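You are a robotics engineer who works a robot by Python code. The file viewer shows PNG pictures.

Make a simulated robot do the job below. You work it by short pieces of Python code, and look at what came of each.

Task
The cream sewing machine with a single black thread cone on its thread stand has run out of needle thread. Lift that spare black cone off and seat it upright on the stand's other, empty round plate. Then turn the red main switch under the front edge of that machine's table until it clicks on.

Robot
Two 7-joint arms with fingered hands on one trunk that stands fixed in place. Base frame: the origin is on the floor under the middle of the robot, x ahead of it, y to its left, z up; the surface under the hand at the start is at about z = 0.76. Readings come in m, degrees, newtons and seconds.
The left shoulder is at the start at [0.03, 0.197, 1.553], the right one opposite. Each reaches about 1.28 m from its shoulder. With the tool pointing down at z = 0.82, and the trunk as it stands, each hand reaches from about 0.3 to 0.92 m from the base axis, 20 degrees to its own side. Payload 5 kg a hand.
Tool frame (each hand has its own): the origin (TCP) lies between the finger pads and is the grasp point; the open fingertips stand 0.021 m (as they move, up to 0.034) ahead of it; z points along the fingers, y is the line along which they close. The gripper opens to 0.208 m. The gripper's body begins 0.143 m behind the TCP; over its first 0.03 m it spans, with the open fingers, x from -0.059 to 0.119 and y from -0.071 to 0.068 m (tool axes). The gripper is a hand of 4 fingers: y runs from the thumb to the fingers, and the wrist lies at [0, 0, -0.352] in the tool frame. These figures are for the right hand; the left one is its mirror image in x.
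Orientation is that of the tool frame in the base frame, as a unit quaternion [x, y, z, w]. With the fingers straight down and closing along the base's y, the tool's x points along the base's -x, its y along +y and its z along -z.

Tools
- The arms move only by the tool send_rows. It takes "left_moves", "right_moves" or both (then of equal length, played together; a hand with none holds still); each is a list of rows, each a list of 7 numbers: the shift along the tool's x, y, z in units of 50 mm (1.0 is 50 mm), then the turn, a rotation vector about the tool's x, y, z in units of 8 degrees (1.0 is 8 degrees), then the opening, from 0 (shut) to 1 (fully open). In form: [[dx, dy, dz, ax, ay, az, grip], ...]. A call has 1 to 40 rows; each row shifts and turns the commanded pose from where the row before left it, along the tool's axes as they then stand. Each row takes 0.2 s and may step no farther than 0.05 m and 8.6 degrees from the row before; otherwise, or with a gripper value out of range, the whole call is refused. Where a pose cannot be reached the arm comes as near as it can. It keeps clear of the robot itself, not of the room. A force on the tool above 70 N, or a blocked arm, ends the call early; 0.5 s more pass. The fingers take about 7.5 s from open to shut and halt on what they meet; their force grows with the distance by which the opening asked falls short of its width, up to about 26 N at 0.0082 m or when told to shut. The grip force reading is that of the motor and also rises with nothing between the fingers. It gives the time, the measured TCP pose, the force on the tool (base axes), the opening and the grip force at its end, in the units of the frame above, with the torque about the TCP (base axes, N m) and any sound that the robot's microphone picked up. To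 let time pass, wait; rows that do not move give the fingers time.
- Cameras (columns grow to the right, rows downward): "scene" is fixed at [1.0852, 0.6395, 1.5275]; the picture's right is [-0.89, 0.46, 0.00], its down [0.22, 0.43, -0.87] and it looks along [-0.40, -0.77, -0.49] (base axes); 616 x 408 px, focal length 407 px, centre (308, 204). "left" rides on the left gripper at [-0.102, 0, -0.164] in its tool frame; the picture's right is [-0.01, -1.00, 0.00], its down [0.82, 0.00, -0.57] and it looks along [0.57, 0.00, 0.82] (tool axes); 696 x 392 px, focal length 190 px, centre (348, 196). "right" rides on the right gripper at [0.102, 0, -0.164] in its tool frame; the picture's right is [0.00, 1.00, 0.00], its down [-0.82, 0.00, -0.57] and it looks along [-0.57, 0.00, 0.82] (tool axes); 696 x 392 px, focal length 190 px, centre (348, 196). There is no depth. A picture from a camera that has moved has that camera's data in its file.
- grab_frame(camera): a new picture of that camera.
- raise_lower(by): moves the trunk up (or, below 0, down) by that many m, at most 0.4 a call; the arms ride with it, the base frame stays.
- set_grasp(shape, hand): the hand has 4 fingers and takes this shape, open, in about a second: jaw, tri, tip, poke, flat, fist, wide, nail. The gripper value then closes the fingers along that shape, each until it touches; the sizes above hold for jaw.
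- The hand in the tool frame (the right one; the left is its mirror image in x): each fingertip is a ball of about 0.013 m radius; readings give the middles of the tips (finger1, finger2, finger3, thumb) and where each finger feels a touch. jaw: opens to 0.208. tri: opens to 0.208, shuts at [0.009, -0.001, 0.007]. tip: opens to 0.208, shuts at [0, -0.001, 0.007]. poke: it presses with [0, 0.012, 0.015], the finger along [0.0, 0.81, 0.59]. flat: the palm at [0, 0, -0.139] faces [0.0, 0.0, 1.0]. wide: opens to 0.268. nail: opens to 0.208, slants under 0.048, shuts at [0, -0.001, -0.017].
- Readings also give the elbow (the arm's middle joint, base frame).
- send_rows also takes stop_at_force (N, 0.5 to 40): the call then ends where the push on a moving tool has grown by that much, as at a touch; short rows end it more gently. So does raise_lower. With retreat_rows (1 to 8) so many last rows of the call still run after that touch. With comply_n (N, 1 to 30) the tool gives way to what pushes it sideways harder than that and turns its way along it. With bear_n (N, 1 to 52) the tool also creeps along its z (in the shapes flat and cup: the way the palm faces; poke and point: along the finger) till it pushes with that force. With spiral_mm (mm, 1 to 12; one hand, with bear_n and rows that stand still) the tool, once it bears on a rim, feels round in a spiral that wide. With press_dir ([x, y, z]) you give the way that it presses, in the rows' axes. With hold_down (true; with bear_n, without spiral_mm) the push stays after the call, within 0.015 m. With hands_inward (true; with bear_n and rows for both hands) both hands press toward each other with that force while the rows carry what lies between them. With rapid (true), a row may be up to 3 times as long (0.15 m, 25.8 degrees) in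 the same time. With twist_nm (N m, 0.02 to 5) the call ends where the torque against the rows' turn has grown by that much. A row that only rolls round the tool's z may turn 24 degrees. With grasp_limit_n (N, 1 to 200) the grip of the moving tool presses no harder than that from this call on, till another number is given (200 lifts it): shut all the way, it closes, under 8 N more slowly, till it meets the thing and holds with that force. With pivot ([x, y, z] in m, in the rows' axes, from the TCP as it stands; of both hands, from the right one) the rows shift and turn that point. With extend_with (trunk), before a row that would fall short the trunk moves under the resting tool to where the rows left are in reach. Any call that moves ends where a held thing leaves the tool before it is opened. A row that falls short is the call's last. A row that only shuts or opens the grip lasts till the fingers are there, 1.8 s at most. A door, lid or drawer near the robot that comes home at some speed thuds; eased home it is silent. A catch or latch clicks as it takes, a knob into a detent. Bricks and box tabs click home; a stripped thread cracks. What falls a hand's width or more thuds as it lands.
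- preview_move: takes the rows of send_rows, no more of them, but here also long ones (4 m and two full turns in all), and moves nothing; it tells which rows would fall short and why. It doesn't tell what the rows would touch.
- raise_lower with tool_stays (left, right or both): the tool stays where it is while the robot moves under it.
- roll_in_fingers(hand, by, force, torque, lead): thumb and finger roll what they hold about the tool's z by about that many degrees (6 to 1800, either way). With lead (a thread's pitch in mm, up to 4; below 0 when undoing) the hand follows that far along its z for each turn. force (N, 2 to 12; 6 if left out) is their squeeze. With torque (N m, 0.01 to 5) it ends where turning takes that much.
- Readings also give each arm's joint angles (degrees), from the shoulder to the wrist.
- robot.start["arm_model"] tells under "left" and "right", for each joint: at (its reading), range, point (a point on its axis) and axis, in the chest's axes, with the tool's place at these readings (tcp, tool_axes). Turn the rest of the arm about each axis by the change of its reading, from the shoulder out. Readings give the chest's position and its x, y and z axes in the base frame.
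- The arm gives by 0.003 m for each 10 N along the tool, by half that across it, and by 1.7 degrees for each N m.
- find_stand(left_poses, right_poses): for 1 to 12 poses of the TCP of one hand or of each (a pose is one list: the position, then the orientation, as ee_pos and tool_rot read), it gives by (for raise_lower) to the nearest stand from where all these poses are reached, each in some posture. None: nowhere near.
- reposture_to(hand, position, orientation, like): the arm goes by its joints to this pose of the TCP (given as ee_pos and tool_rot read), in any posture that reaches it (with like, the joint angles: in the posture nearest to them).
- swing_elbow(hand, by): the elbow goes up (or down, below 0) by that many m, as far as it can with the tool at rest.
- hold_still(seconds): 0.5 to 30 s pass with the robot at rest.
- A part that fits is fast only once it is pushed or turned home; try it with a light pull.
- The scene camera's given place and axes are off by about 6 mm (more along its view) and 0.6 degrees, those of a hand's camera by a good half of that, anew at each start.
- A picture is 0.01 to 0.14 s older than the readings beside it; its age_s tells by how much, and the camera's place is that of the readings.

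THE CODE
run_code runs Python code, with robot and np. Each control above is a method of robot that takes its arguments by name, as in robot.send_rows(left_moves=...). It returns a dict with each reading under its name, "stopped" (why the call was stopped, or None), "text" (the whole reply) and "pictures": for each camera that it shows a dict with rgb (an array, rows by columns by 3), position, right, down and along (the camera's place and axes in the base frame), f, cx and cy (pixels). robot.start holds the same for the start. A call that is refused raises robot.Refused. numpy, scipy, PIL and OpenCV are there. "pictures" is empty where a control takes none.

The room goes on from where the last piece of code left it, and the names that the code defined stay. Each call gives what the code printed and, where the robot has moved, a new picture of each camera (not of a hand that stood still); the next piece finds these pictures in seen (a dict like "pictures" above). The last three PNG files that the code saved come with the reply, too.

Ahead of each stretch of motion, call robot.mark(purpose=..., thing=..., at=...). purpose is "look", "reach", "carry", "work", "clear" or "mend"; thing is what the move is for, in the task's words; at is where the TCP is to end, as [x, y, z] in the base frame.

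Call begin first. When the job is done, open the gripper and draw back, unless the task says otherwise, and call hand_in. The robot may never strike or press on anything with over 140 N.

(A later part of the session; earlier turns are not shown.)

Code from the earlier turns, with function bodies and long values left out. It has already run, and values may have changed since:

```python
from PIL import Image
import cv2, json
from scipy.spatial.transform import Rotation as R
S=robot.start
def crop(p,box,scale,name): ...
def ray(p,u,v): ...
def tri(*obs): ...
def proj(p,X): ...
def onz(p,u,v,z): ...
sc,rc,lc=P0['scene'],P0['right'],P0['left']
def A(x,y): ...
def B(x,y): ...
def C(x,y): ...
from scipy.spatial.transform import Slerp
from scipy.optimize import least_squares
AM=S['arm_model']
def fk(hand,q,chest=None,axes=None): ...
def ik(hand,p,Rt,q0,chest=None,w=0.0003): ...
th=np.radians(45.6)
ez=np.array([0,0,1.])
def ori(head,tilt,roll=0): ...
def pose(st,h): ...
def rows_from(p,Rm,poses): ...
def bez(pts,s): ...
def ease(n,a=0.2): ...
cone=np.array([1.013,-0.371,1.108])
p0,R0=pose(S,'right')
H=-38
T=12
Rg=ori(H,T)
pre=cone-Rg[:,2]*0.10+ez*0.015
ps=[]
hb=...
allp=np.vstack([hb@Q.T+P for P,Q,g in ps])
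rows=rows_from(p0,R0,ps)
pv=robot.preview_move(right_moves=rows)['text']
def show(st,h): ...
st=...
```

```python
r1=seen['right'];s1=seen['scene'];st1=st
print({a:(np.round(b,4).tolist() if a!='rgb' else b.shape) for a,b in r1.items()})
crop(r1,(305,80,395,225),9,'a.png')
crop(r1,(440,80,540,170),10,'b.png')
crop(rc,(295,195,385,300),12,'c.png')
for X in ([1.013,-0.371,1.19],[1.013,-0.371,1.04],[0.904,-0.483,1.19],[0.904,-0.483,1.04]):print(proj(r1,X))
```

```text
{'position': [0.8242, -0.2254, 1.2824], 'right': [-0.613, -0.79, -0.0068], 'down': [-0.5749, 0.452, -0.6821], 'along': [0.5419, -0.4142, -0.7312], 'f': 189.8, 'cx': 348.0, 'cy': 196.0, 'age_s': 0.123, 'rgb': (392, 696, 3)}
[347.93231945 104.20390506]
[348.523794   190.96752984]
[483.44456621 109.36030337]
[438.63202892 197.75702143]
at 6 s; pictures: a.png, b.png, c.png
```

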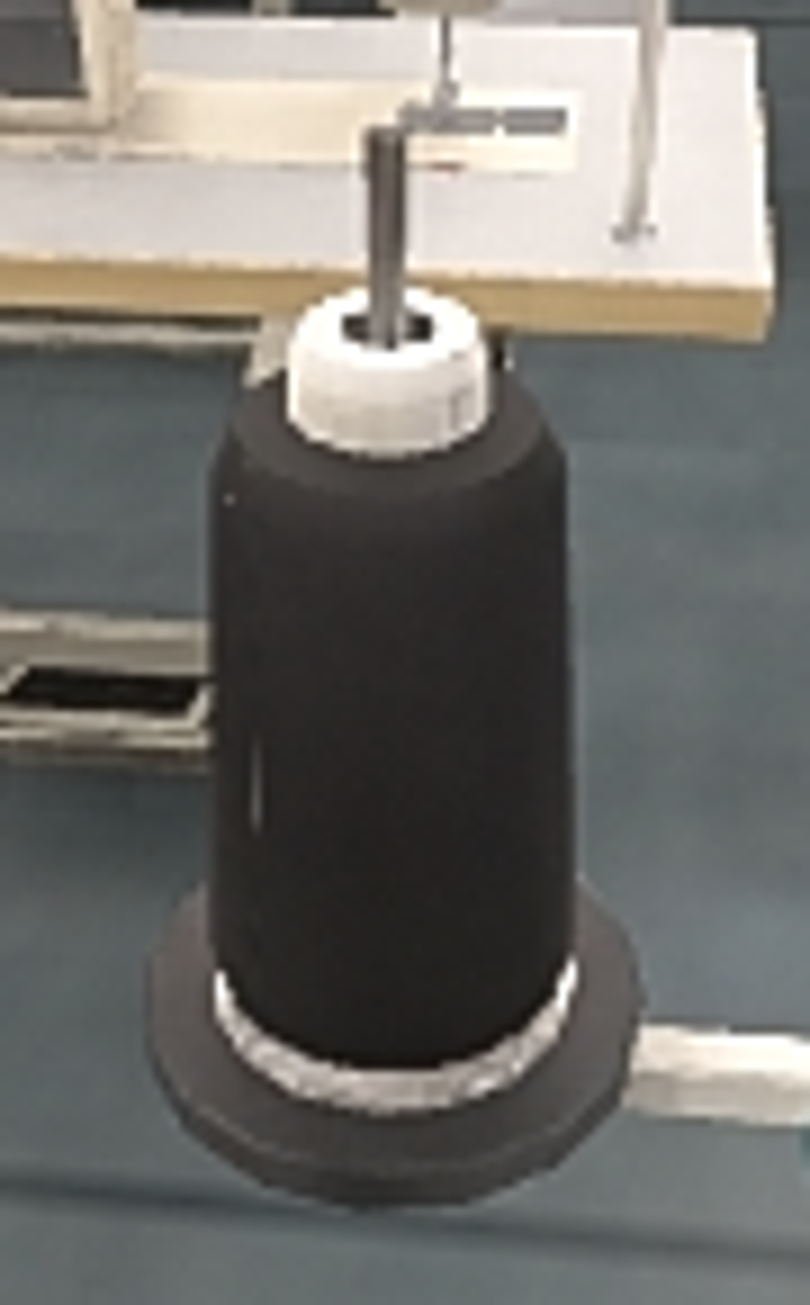

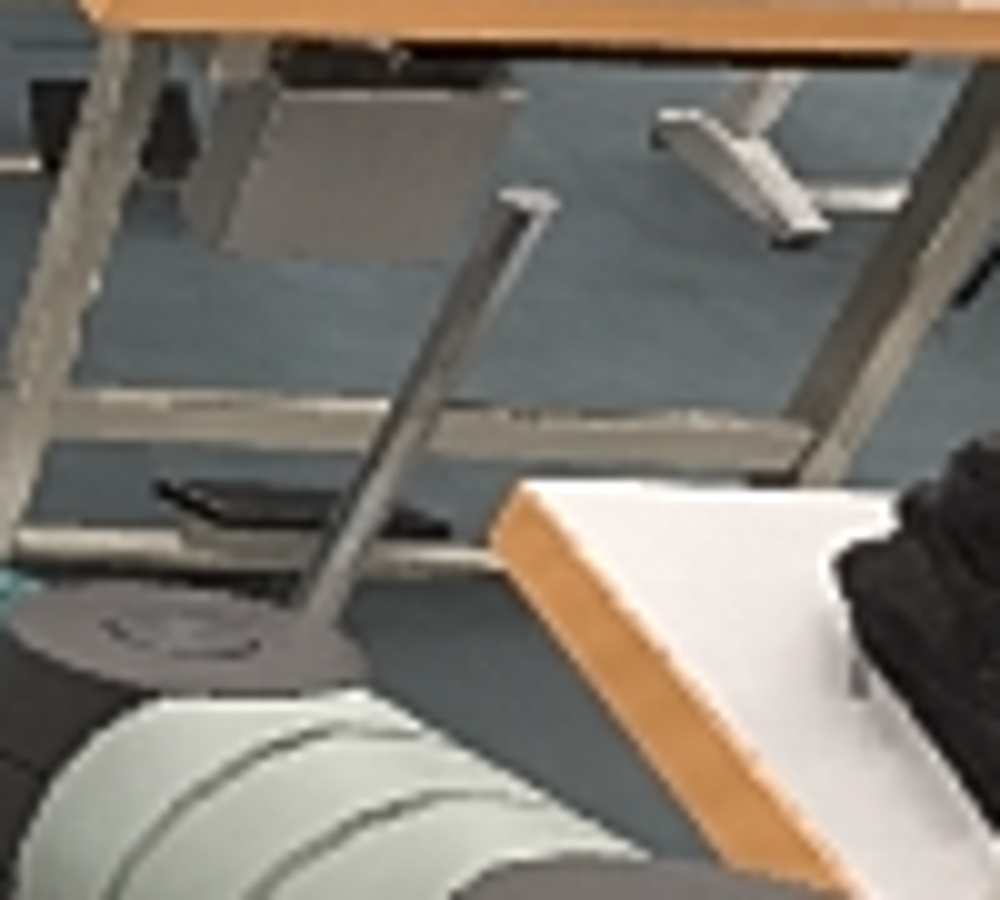

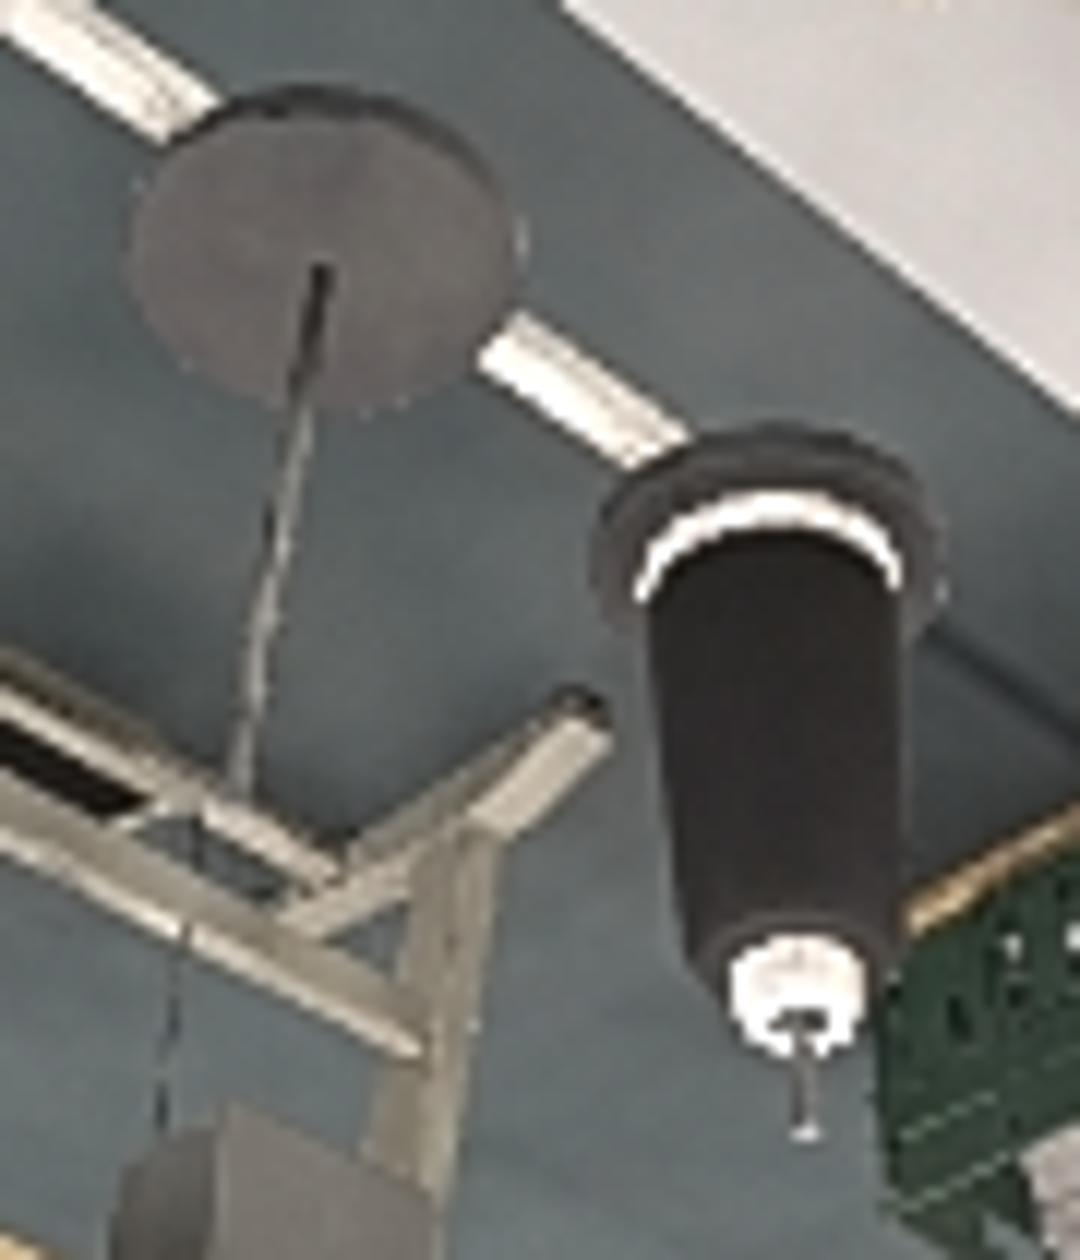

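```python
def adj(p,d):
    M=np.c_[p['right'],p['down'],p['along']];M2=M@R.from_rotvec(d[3:]).as_matrix()
    q=dict(p);q['position']=np.array(p['position'])+M@d[:3];q['right'],q['down'],q['along']=M2.T;return q
OBS=[('r',r1,'At',347.7,93.9,.5),('r',r1,'Ah',348.0,116.4,.5),('r',r1,'Bt',492.8,100,.6),
('r',rc,'At',362.2,289.4,.5),('r',rc,'Ah',361.5,280.2,.5),('r',rc,'Bb',321.8,217.3,.5),('r',rc,'Bt',314.8,262.5,1.2),
('s',sc,'At',139.9,135.6,.5),('s',sc,'Ah',141.8,145,.5),('s',sc,'Bt',176.2,117.7,.5),('s',sc,'Bb',184.2,167.6,.5),
('s',sc,'C',359.5,241.25,.7),('r',rc,'C',396,3,1),('l',lc,'C',454.7,170.5,.7),('r',rc,'D',280.2,145.8,.7)]
def pts_of(x):
    ax,ay,bx,by,zb,zt,zh,cx,cy,cz,dx,dy=x[18:30]
    return dict(At=[ax,ay,zt],Ah=[ax,ay,zh],Ab=[ax,ay,zb],Bt=[bx,by,zt],Bb=[bx,by,zb],C=[cx,cy,cz],D=[dx,dy,cz])
def ba(OBS):
    sig=np.r_[[.0035]*3,[np.radians(.35)]*3,[.006,.006,.01],[np.radians(.6)]*3,[.0035]*3,[np.radians(.35)]*3]
    def f(x):
        d={'r':x[:6],'s':x[6:12],'l':x[12:18]};Pn=pts_of(x)
        return np.r_[np.concatenate([(proj(adj(p,d[c]),Pn[n])-[u,v])/s for c,p,n,u,v,s in OBS]),x[:18]/sig]
    r=least_squares(f,np.r_[np.zeros(18),1.013,-.371,.904,-.483,1.04,1.19,1.167,.41,-.277,.76,.78,-.66],x_scale=0.001)
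    sd=np.sqrt(np.diag(np.linalg.inv(r.jac.T@r.jac)))
    print('res',np.round(r.fun,1));print(np.round(r.x[18:],4),np.round(sd[18:],4));return r.x
X=ba(OBS);Pn=pts_of(X)
print(tri((r1,347.7,93.9),(rc,362.2,289.4)),tri((r1,492.8,100),(rc,314.8,262.5)))
d=np.array(Pn['At'])-Pn['Bt'];print(d,np.linalg.norm(d),np.degrees(np.arctan2(d[1],d[0])))
def circ(c,r,n=60):
    a=np.linspace(0,2*np.pi,n);return np.array(c)+r*np.c_[np.cos(a),np.sin(a),0*a]
def over(p,box,scale,name,curves):
    im=np.array(Image.fromarray(p['rgb']).crop(box).resize(((box[2]-box[0])*scale,(box[3]-box[1])*scale),Image.BICUBIC))
    for c in curves:
        for u in (proj(p,np.atleast_2d(c))-box[:2])*scale:cv2.circle(im,(int(u[0]),int(u[1])),2,(0,255,0),-1)
    Image.fromarray(im).save(name)
cv=[circ(Pn['Ab'],.047),circ(Pn['Bb'],.047),circ(Pn['Ab'],.034),circ(Pn['Ah'],.012)]
over(adj(r1,X[:6]),(305,80,395,225),7,'a.png',cv);over(adj(rc,X[:6]),(295,195,385,300),9,'b.png',cv);over(adj(sc,X[6:12]),(120,100,230,215),8,'c.png',cv)
```

```text
res [ 0.2  0.5 -0.1 -0.5 -0.   0.  -0.1 -0.1  0.1 -0.3  0.2  0.6 -0.3  0.3
 -0.3 -0.2  0.1  0.8  0.1 -1.1  0.5  0.4 -0.4  0.1  0.1 -0.1 -0.1  0.3
  0.  -0.   0.7  0.7  0.5 -0.4  0.4 -0.   0.4  0.1  0.   0.4  0.7  0.5
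 -0.1  0.3  0.1 -0.5 -0.2  0.3]
[ 1.0037 -0.3673  0.8948 -0.4763  1.0516  1.2007  1.1756  0.407  -0.2737
  0.7626  0.7899 -0.6566] [0.0034 0.0015 0.0028 0.0026 0.0033 0.0026 0.0027 0.0034 0.0039 0.0067
 0.0047 0.0057]
(array([ 1.009 , -0.3696,  1.1991]), [0.004, 0.004]) (array([ 0.8968, -0.48  ,  1.1993]), [0.0037, 0.0037])
[0.10891076 0.1089781  0.        ] 0.15407069736555962 45.01770971703151
at 6 s; pictures: a.png, b.png, c.png
```

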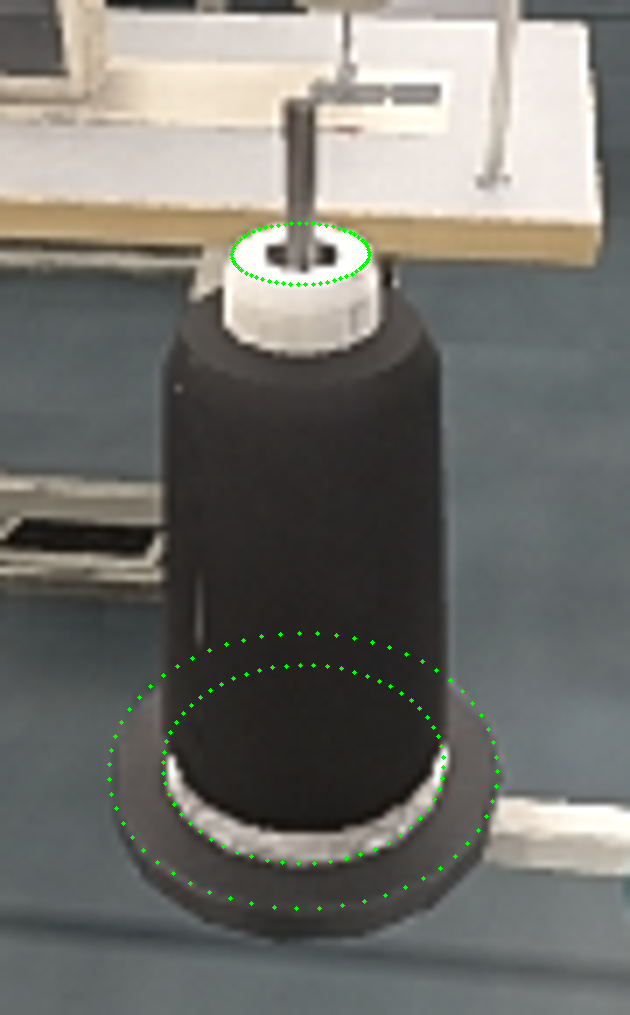

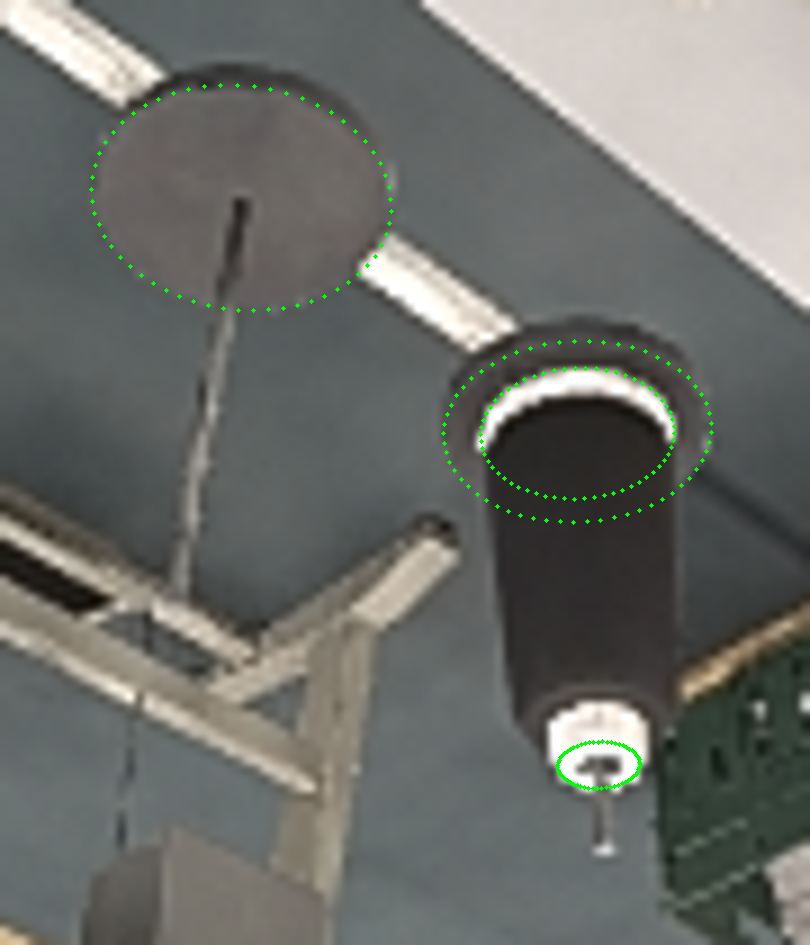

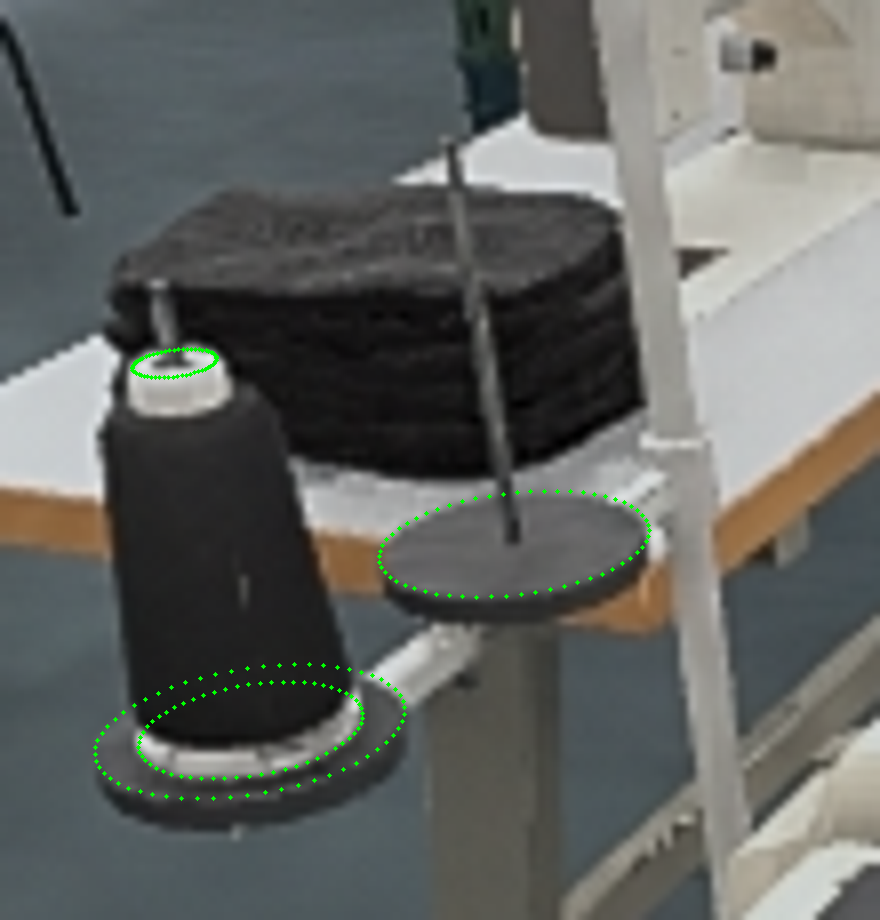

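```python
def line(st,h,P,Q,g0,g1,n,a=0.25):
    p,Rm=pose(st,h);sl=Slerp([0,1],R.from_matrix([Rm,Q]))
    return rows_from(p,Rm,[(p+(P-p)*s,sl(min(s,1)).as_matrix(),g0+(g1-g0)*(i+1)/n) for i,s in enumerate(ease(n,a))])
G=np.array([1.004,-0.3673,1.1105])-Rg[:,2]*0.006+Rg[:,1]*0.001
robot.mark(purpose='reach',thing='spare black thread cone',at=G.tolist())
st=robot.send_rows(right_moves=line(st,'right',G,Rg,0.55,0.40,8));show(st,'right');print(G)
```

```text
stopped: None t 7.9
  right_ee_pos [0.9975, -0.3649, 1.1129]
  right_tool_rot [0.735, -0.253, 0.595, 0.206]
  right_contact_force [0.8, 0.4, -1.0]
  right_wrist_torque [0.0, 0.01, 0.0]
  right_grip_width 0.0815
  right_grasp_force 0.1
  right_shape jaw
  right_fingertips [[0.0373, 0.0543, 0.0078], [-0.0007, 0.0537, 0.0081], [-0.0368, 0.0541, 0.0084], [0.0002, -0.0552, 0.0052]]
  right_joint angles [-7.5, 83.8, -22.1, 75.3, -131.3, 60.8, -106.0]
  right_elbow [0.5099, -0.1573, 1.5781]
  right joints allow a turn about the tool's z of [310.0, -80.0]
  chest position [0.0073, 0.0008, 1.5512]
[ 0.99875959 -0.36447476  1.11174747]
at 8 s; pictures: scene, right
```

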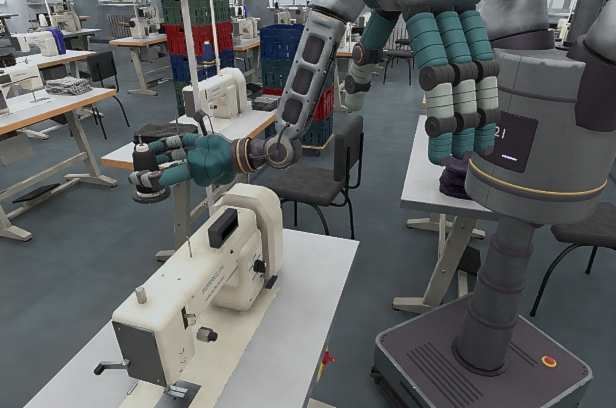

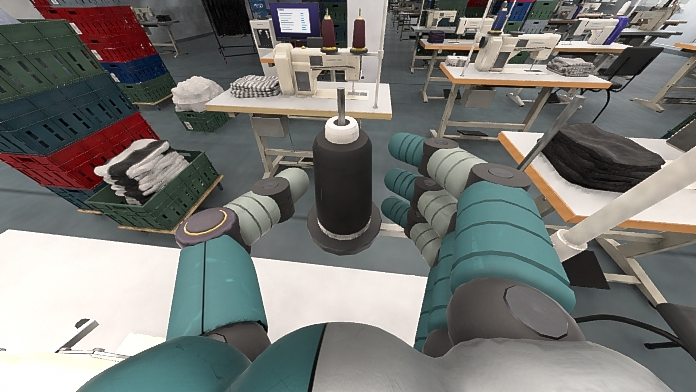

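```python
r2=seen['right'];s2=seen['scene'];st2=st
p,Rm=pose(st,'right');tips=np.array(st['right_fingertips'])@Rm.T+p
def ball(cam,c,r=0.013):
    d=c-cam['position'];d/=np.linalg.norm(d);a=np.cross(d,[0,0,1]);a/=np.linalg.norm(a);b=np.cross(d,a);t=np.linspace(0,2*np.pi,30)
    return c+r*(np.outer(np.cos(t),a)+np.outer(np.sin(t),b))
c=adj(r2,X[:6])
over(c,(260,80,440,265),6,'a.png',cv+[ball(c,t) for t in tips]+[Pn['At']])
over(c,(500,80,610,180),8,'b.png',[np.linspace(Pn['Bt'],Pn['Bb'],20)])
c=adj(s2,X[6:12]);over(c,(115,110,235,215),8,'c.png',[ball(c,t) for t in tips])
```

```text
at 8 s; pictures: a.png, b.png, c.png
```

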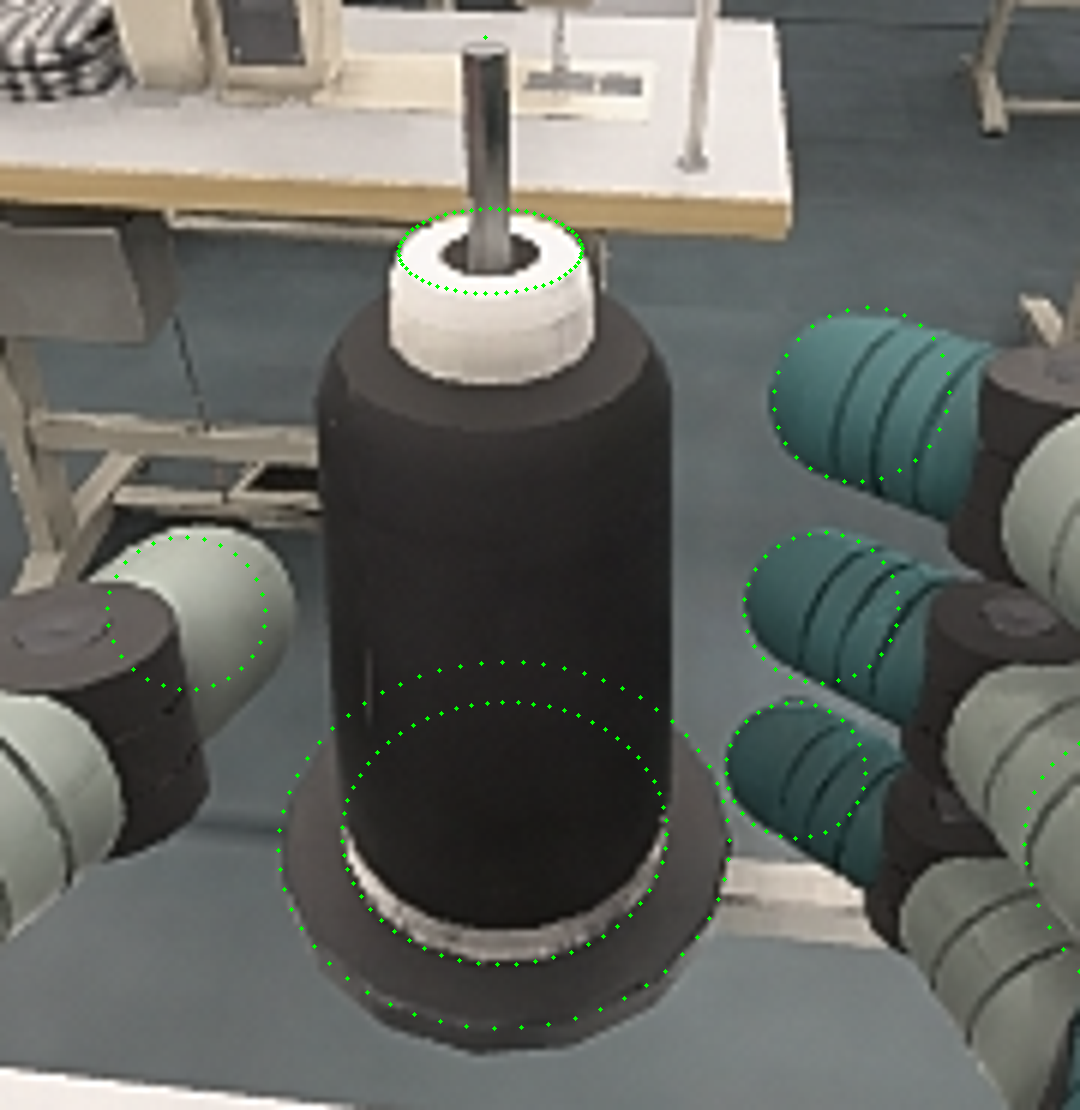

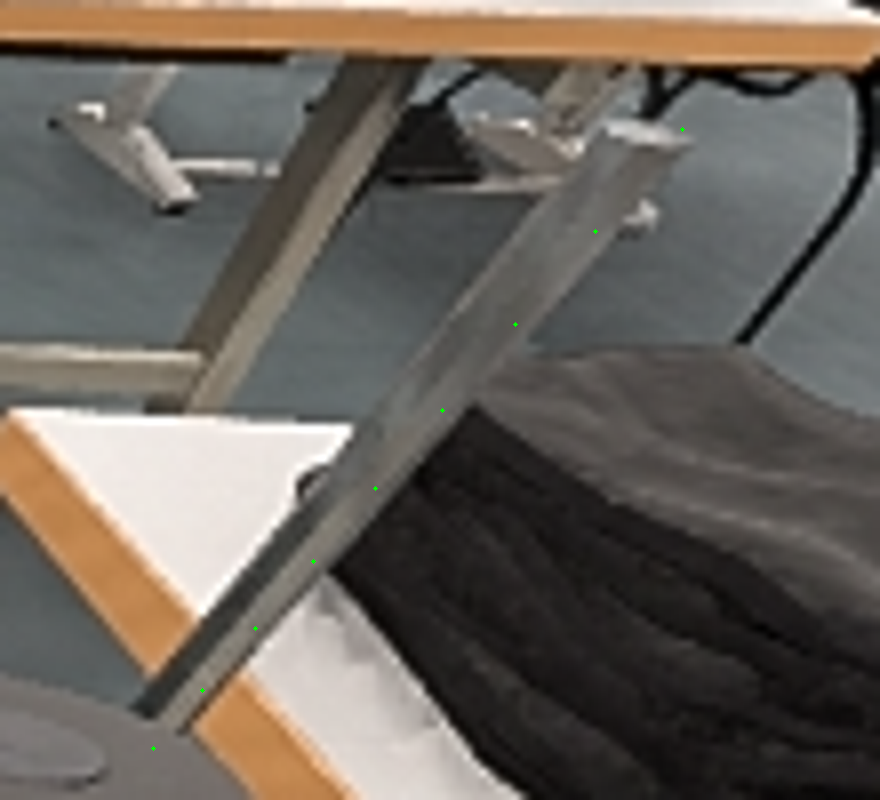

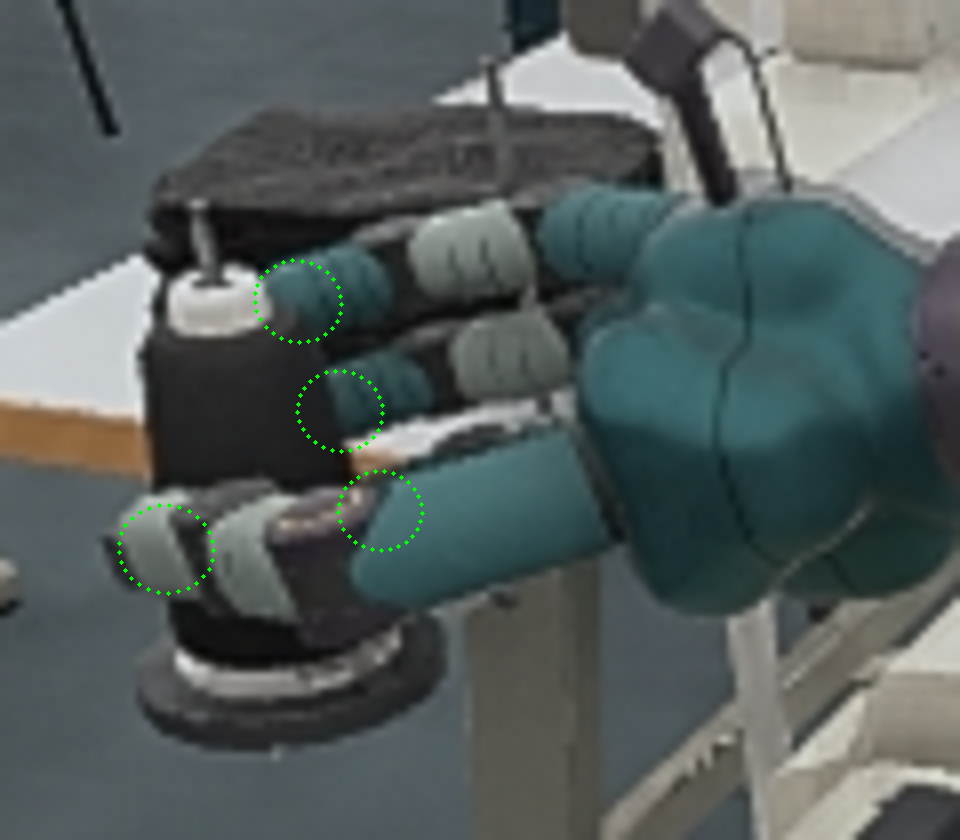

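```python
OBS+= [('r',r2,'At',260+485/6,80+47/6,.6),('r',r2,'Ah',260+490/6,80+254/6,.6),('r',r2,'Bt',500+645/8,80+135/8,1.0)]
X=ba(OBS);Pn=pts_of(X);d=np.array(Pn['At'])-Pn['Bt'];print(d,np.linalg.norm(d),np.degrees(np.arctan2(d[1],d[0])))
st=robot.send_rows(right_moves=[[0,-0.05,0,0,0,0,0.37],[0,0,0,0,0,0,0.0],[0,0,0,0,0,0,0.0]],grasp_limit_n=12);show(st,'right')
```

```text
res [ 0.4  1.1  0.1 -0.2 -0.8  0.   0.1 -0.1  0.4 -0.4 -0.2  0.6 -0.7  0.4
 -0.4 -0.1  0.   1.1  0.2 -1.4  0.6  0.4 -0.5  0.1  0.2 -0.2 -0.   0.2
  0.   0.  -0.1 -0.4  0.  -0.4  0.4  0.1  0.5  0.3  0.3 -1.1 -0.1 -0.2
  0.3  0.3 -0.3  0.4  0.5  0.4 -0.   0.2  0.1 -0.3 -0.1  0.2]
[ 1.0076 -0.3685  0.8978 -0.4797  1.0495  1.1997  1.1744  0.4079 -0.2761
  0.7601  0.7925 -0.6612] [0.0024 0.0013 0.0022 0.0015 0.003  0.0025 0.0025 0.0031 0.0032 0.0063
 0.0043 0.0044]
[0.10979221 0.11110314 0.        ] 0.15619934797429813 45.34002634965355
stopped: None t 10.4
  right_ee_pos [0.9995, -0.3631, 1.1125]
  right_tool_rot [0.734, -0.253, 0.595, 0.207]
  right_contact_force [0.5, -0.8, 0.2]
  right_mean force [0.56, -0.27, 0.1]
  right_wrist_torque [-0.03, -0.06, -0.02]
  right_grip_width 0.054
  right_grasp_force 11.8
  right_shape jaw
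  right_fingertips [[0.0373, 0.0332, 0.0087], [0.0003, 0.037, 0.0083], [-0.0369, 0.0404, 0.008], [-0.0004, -0.0438, 0.0048]]
  right_touch [[0.0359, 0.022, 0.0066], [-0.0005, 0.0258, 0.0081], [-0.0366, 0.0303, 0.0109], [-0.0012, -0.0305, 0.0072]]
  right_joint angles [-7.5, 83.9, -22.0, 75.1, -131.1, 60.7, -106.2]
  right_elbow [0.5063, -0.154, 1.5805]
  right joints allow a turn about the tool's z of [310.0, -80.0]
  chest position [0.0075, 0.0008, 1.5512]
at 10 s; pictures: scene, right
```

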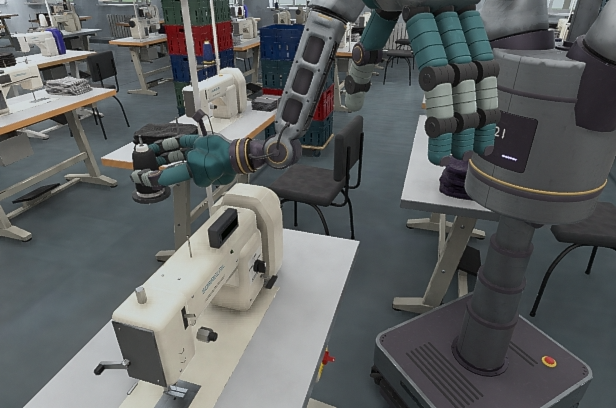

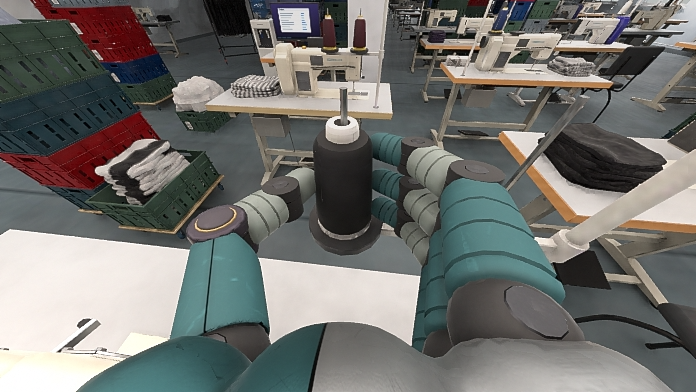

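```python
r3=seen['right'];s3=seen['scene'];st3=st
pg,Rgm=pose(st,'right')
off=np.array([-0.1095,-0.1107,0])
up=pg+ez*0.17
rows=line(st,'right',up,Rgm,0,0,12)
pv=robot.preview_move(right_moves=rows)['text'];print(pv)
robot.mark(purpose='carry',thing='spare black thread cone',at=(pg+off).tolist())
st=robot.send_rows(right_moves=rows);show(st,'right')
crop(st['pictures']['scene'],(100,40,240,215),6,'a.png')
```

```text
every row is in reach
right fingertips at the last pose, as now bent (base frame): [[0.99, -0.399, 1.317], [0.982, -0.397, 1.281], [0.973, -0.396, 1.245], [1.029, -0.332, 1.282]]
stopped: None t 13.3
  right_ee_pos [0.9988, -0.3631, 1.2822]
  right_tool_rot [0.733, -0.253, 0.596, 0.207]
  right_contact_force [0.5, 0.6, -1.2]
  right_wrist_torque [-0.01, 0.0, 0.0]
  right_grip_width 0.0532
  right_grasp_force 11.9
  right_shape jaw
  right_fingertips [[0.0373, 0.0332, 0.0087], [0.0003, 0.037, 0.0083], [-0.0369, 0.0404, 0.008], [-0.0004, -0.0438, 0.0048]]
  right_touch [[0.0367, 0.0228, 0.0079], [-0.0011, 0.026, 0.0068], [-0.0357, 0.0294, 0.0115], [-0.0009, -0.0294, 0.0076]]
  right_joint angles [-14.0, 66.7, -23.1, 88.6, -129.4, 58.2, -110.9]
  right_elbow [0.4759, -0.1595, 1.7303]
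  right joints allow a turn about the tool's z of [320.0, -160.0]
  chest position [0.0075, 0.0008, 1.5517]
Traceback (most recent call last):
  File "code11", line 10, in <module>
    crop(st['pictures']['scene'],(100,40,240,215),6,'a.png')
         ~~~~~~~~~~~~~~^^^^^^^^^
KeyError: 'scene'
at 13 s; pictures: scene, right
```

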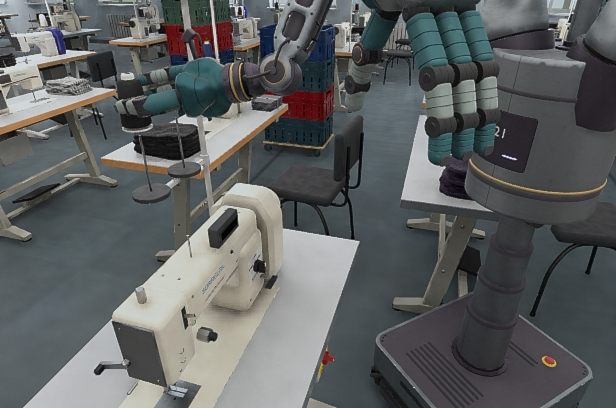

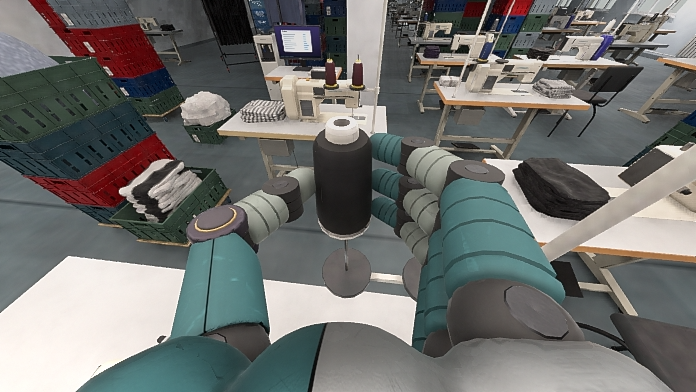

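```python
r4=seen['right'];s4=seen['scene'];st4=st
def side(ps,box,scale,name):
    ims=[Image.fromarray(p['rgb']).crop(box).resize(((box[2]-box[0])*scale,(box[3]-box[1])*scale),Image.BICUBIC) for p in ps]
    Image.fromarray(np.hstack([np.array(i) for i in ims])).save(name)
side([r3,r4],(295,80,395,305),5,'a.png')
over(adj(s4,X[6:12]),(100,55,230,215),7,'b.png',[circ(np.array(Pn['Ab'])+ez*.17,.034),Pn['At'],Pn['Bt']])
```

```text
at 13 s; pictures: a.png, b.png
```

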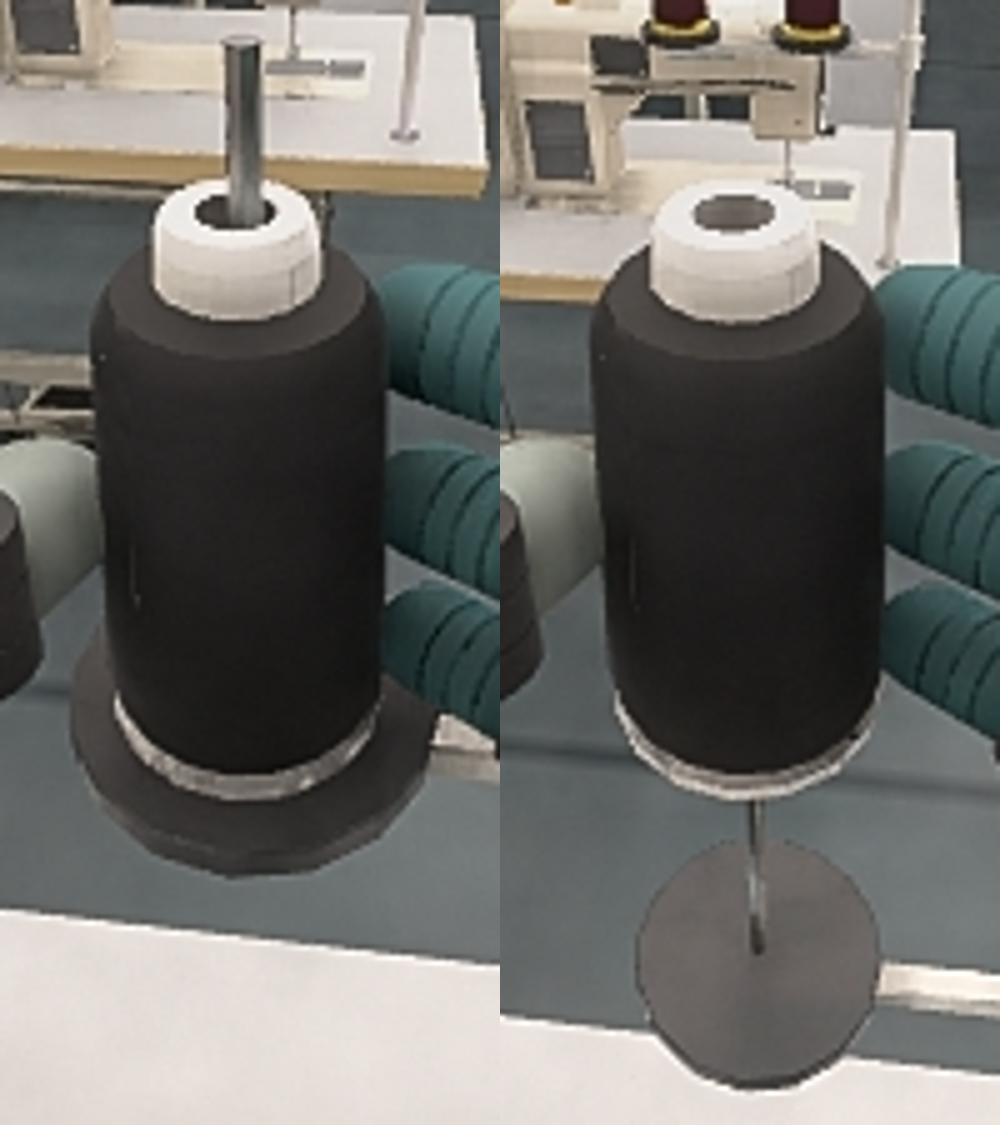

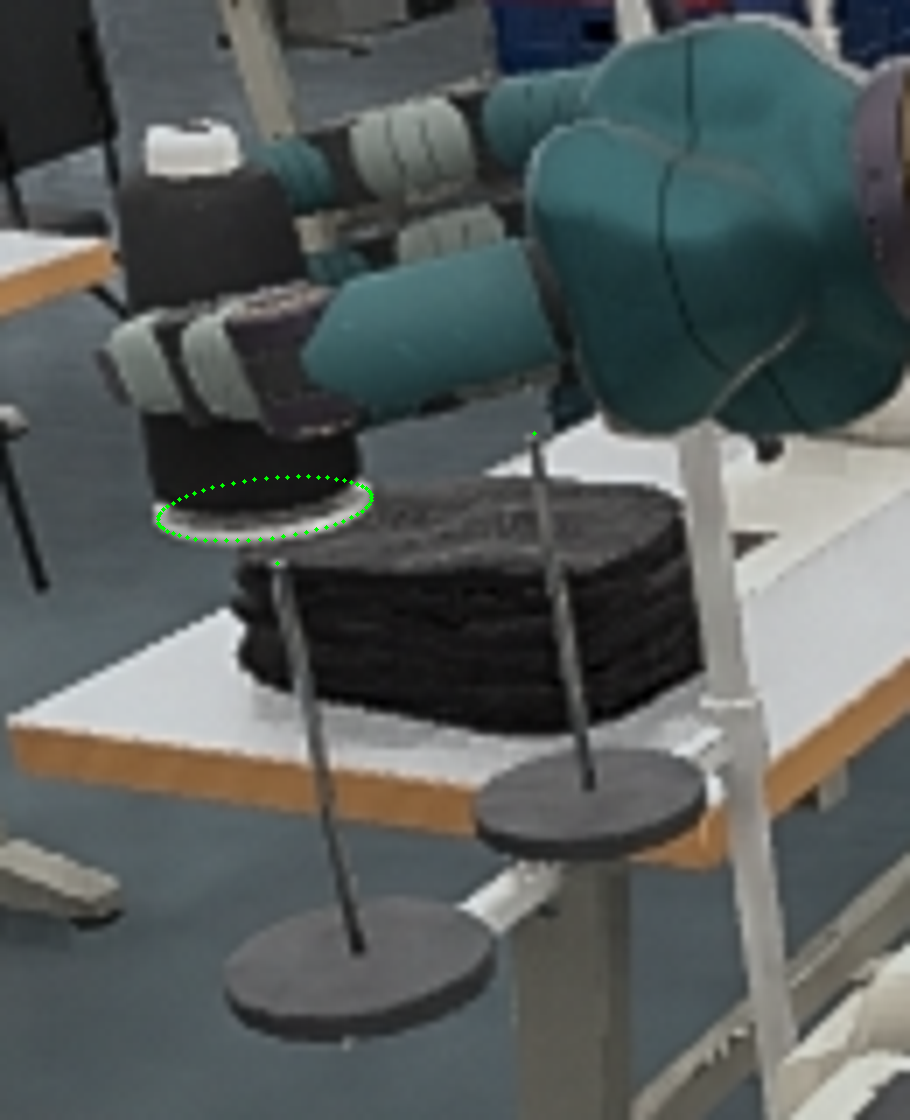

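```python
pl=pg+off+Rgm[:,1]*0.0018
st=robot.send_rows(right_moves=line(st,'right',pl+ez*0.168,Rgm,0,0,10));show(st,'right');print(pl)
r5=robot.grab_frame(camera='right')['pictures']['right'];s5=robot.grab_frame(camera='scene')['pictures']['scene']
side([r4,r5],(310,205,385,305),9,'a.png')
over(adj(s5,X[6:12]),(130,45,230,185),8,'b.png',[circ(np.array(Pn['Bb'])+ez*.168,.034),Pn['At'],Pn['Bt']])
```

```text
stopped: None t 16.6
  right_ee_pos [0.889, -0.4741, 1.2816]
  right_tool_rot [0.733, -0.253, 0.596, 0.207]
  right_contact_force [-0.2, 0.2, -1.1]
  right_wrist_torque [-0.01, 0.0, 0.0]
  right_grip_width 0.0532
  right_grasp_force 12.0
  right_shape jaw
  right_fingertips [[0.0373, 0.0332, 0.0087], [0.0003, 0.037, 0.0083], [-0.0369, 0.0404, 0.008], [-0.0004, -0.0438, 0.0048]]
  right_touch [[0.0354, 0.0222, 0.0069], [-0.0007, 0.0262, 0.0071], [-0.0373, 0.03, 0.011], [-0.0011, -0.0298, 0.0077]]
  right_joint angles [-8.9, 58.7, -26.8, 107.1, -144.7, 64.5, -96.6]
  right_elbow [0.4574, -0.2302, 1.7724]
  right joints allow a turn about the tool's z of [310.0, -160.0]
  chest position [0.0072, -0.0014, 1.5507]
[ 0.88888768 -0.47521517  1.11250505]
at 17 s; pictures: scene, right, a.png, b.png
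```

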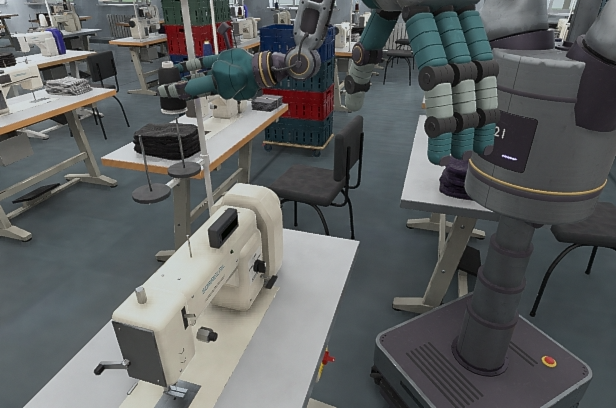

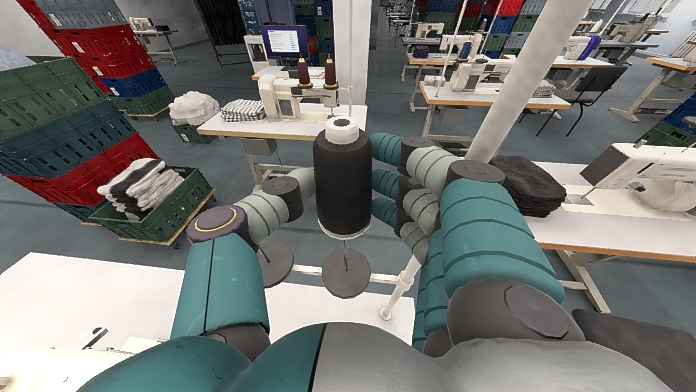

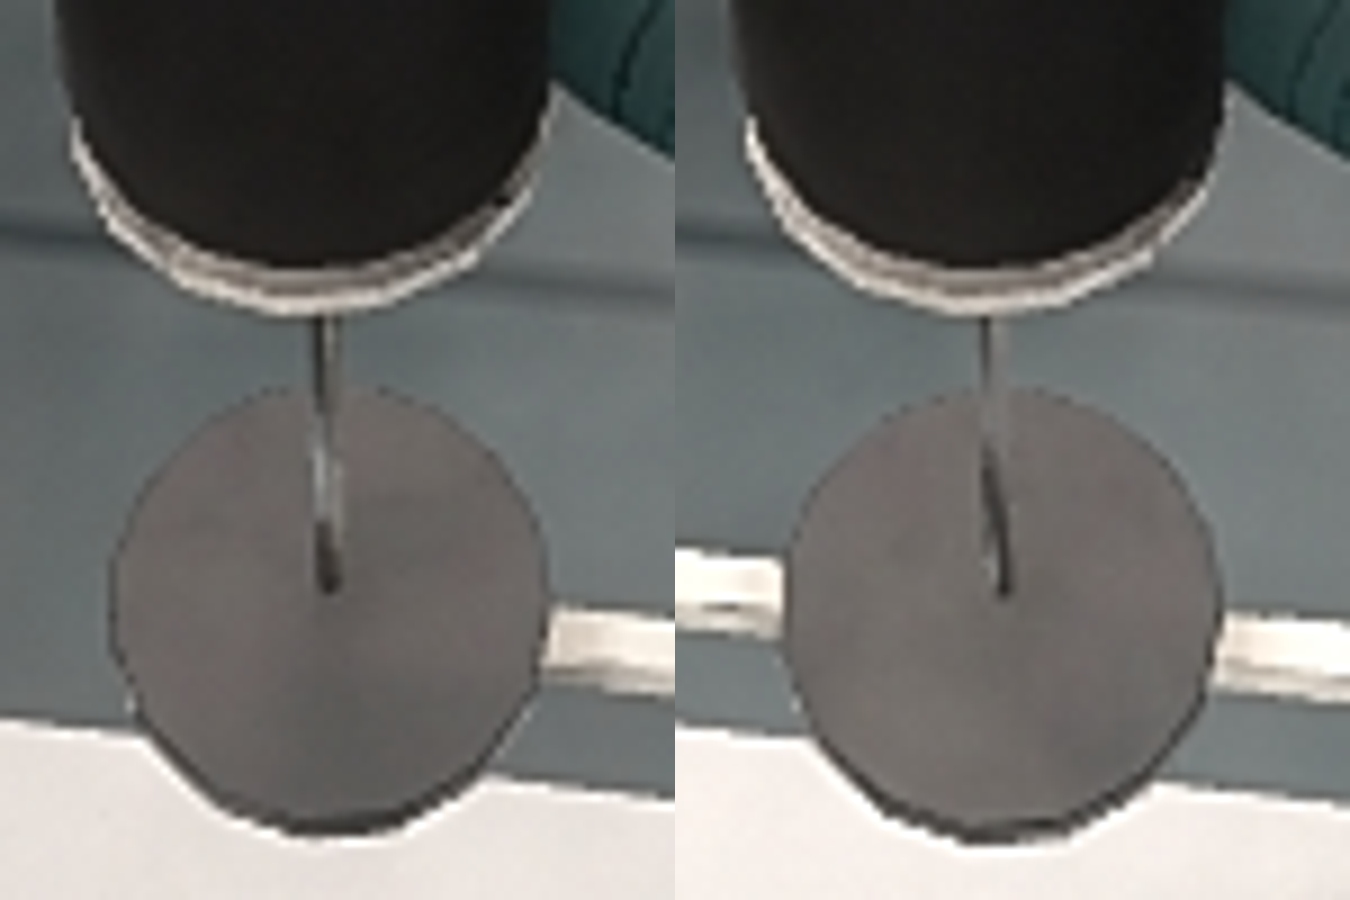

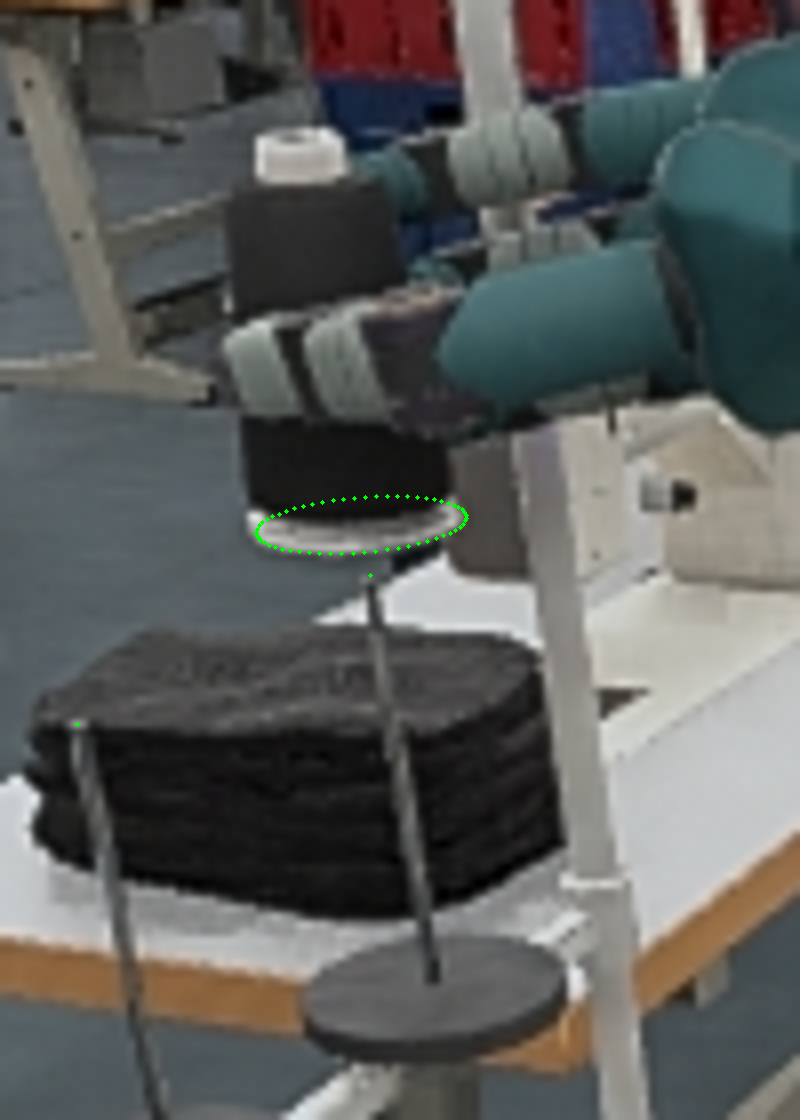

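```python
hd=np.array([np.cos(np.radians(H)),np.sin(np.radians(H)),0])
p,Rm=pose(st,'right');tgt=p-hd*0.001+Rgm[:,1]*0.001;tgt[2]=pg[2]-0.004
st=robot.send_rows(right_moves=line(st,'right',tgt,Rgm,0,0,34,a=0.08),stop_at_force=4);show(st,'right');print(tgt,st['text'][:300])
r6=robot.grab_frame(camera='right')['pictures']['right'];s6=robot.grab_frame(camera='scene')['pictures']['scene']
side([r3,r6],(295,80,395,270),5,'a.png')
crop(s6,(120,85,290,215),6,'b.png')
```

```text
stopped: stopped in row 34 (right hand): the force on the tool changed by as much as was asked; the commanded pose now lies on the row's line, as far along as the tool got t 24.6
  right_ee_pos [0.8882, -0.4734, 1.1135]
  right_tool_rot [0.733, -0.254, 0.596, 0.208]
  right_contact_force [-0.7, -1.0, 0.8]
  right_wrist_torque [0.03, 0.02, 0.03]
  right_grip_width 0.0533
  right_grasp_force 11.7
  right_shape jaw
  right_fingertips [[0.0373, 0.0332, 0.0087], [0.0003, 0.037, 0.0083], [-0.0369, 0.0404, 0.008], [-0.0004, -0.0438, 0.0048]]
  right_touch [[0.0356, 0.0219, 0.007], [-0.0012, 0.0258, 0.0066], [-0.0371, 0.0297, 0.0107], [-0.0006, -0.0302, 0.0072]]
  right_joint angles [-2.2, 77.1, -25.1, 94.4, -144.6, 69.0, -91.3]
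  right_elbow [0.5049, -0.2205, 1.6166]
  right joints allow a turn about the tool's z of [290.0, -130.0]
  chest position [0.0072, -0.0014, 1.5511]
[ 0.88759403 -0.47427055  1.1085    ] time_s: 24.6
left_ee_pos: [0.6971, 0.1998, 1.3535]
left_tool_rot: [0.001, 1.0, 0.0, -0.001]
left_contact_force: [-0.1, -0.3, -0.4]
left_wrist_torque: [0.0, -0.01, -0.02]
left_grip_width: 0.2076
left_grasp_force: 0.1
left_shape: jaw
left_fingertips: [[-0.0369, 0.1163, 0.0081], [0.0004, 0.1172, 0.0084
at 25 s; pictures: scene, right, a.png, b.png
```

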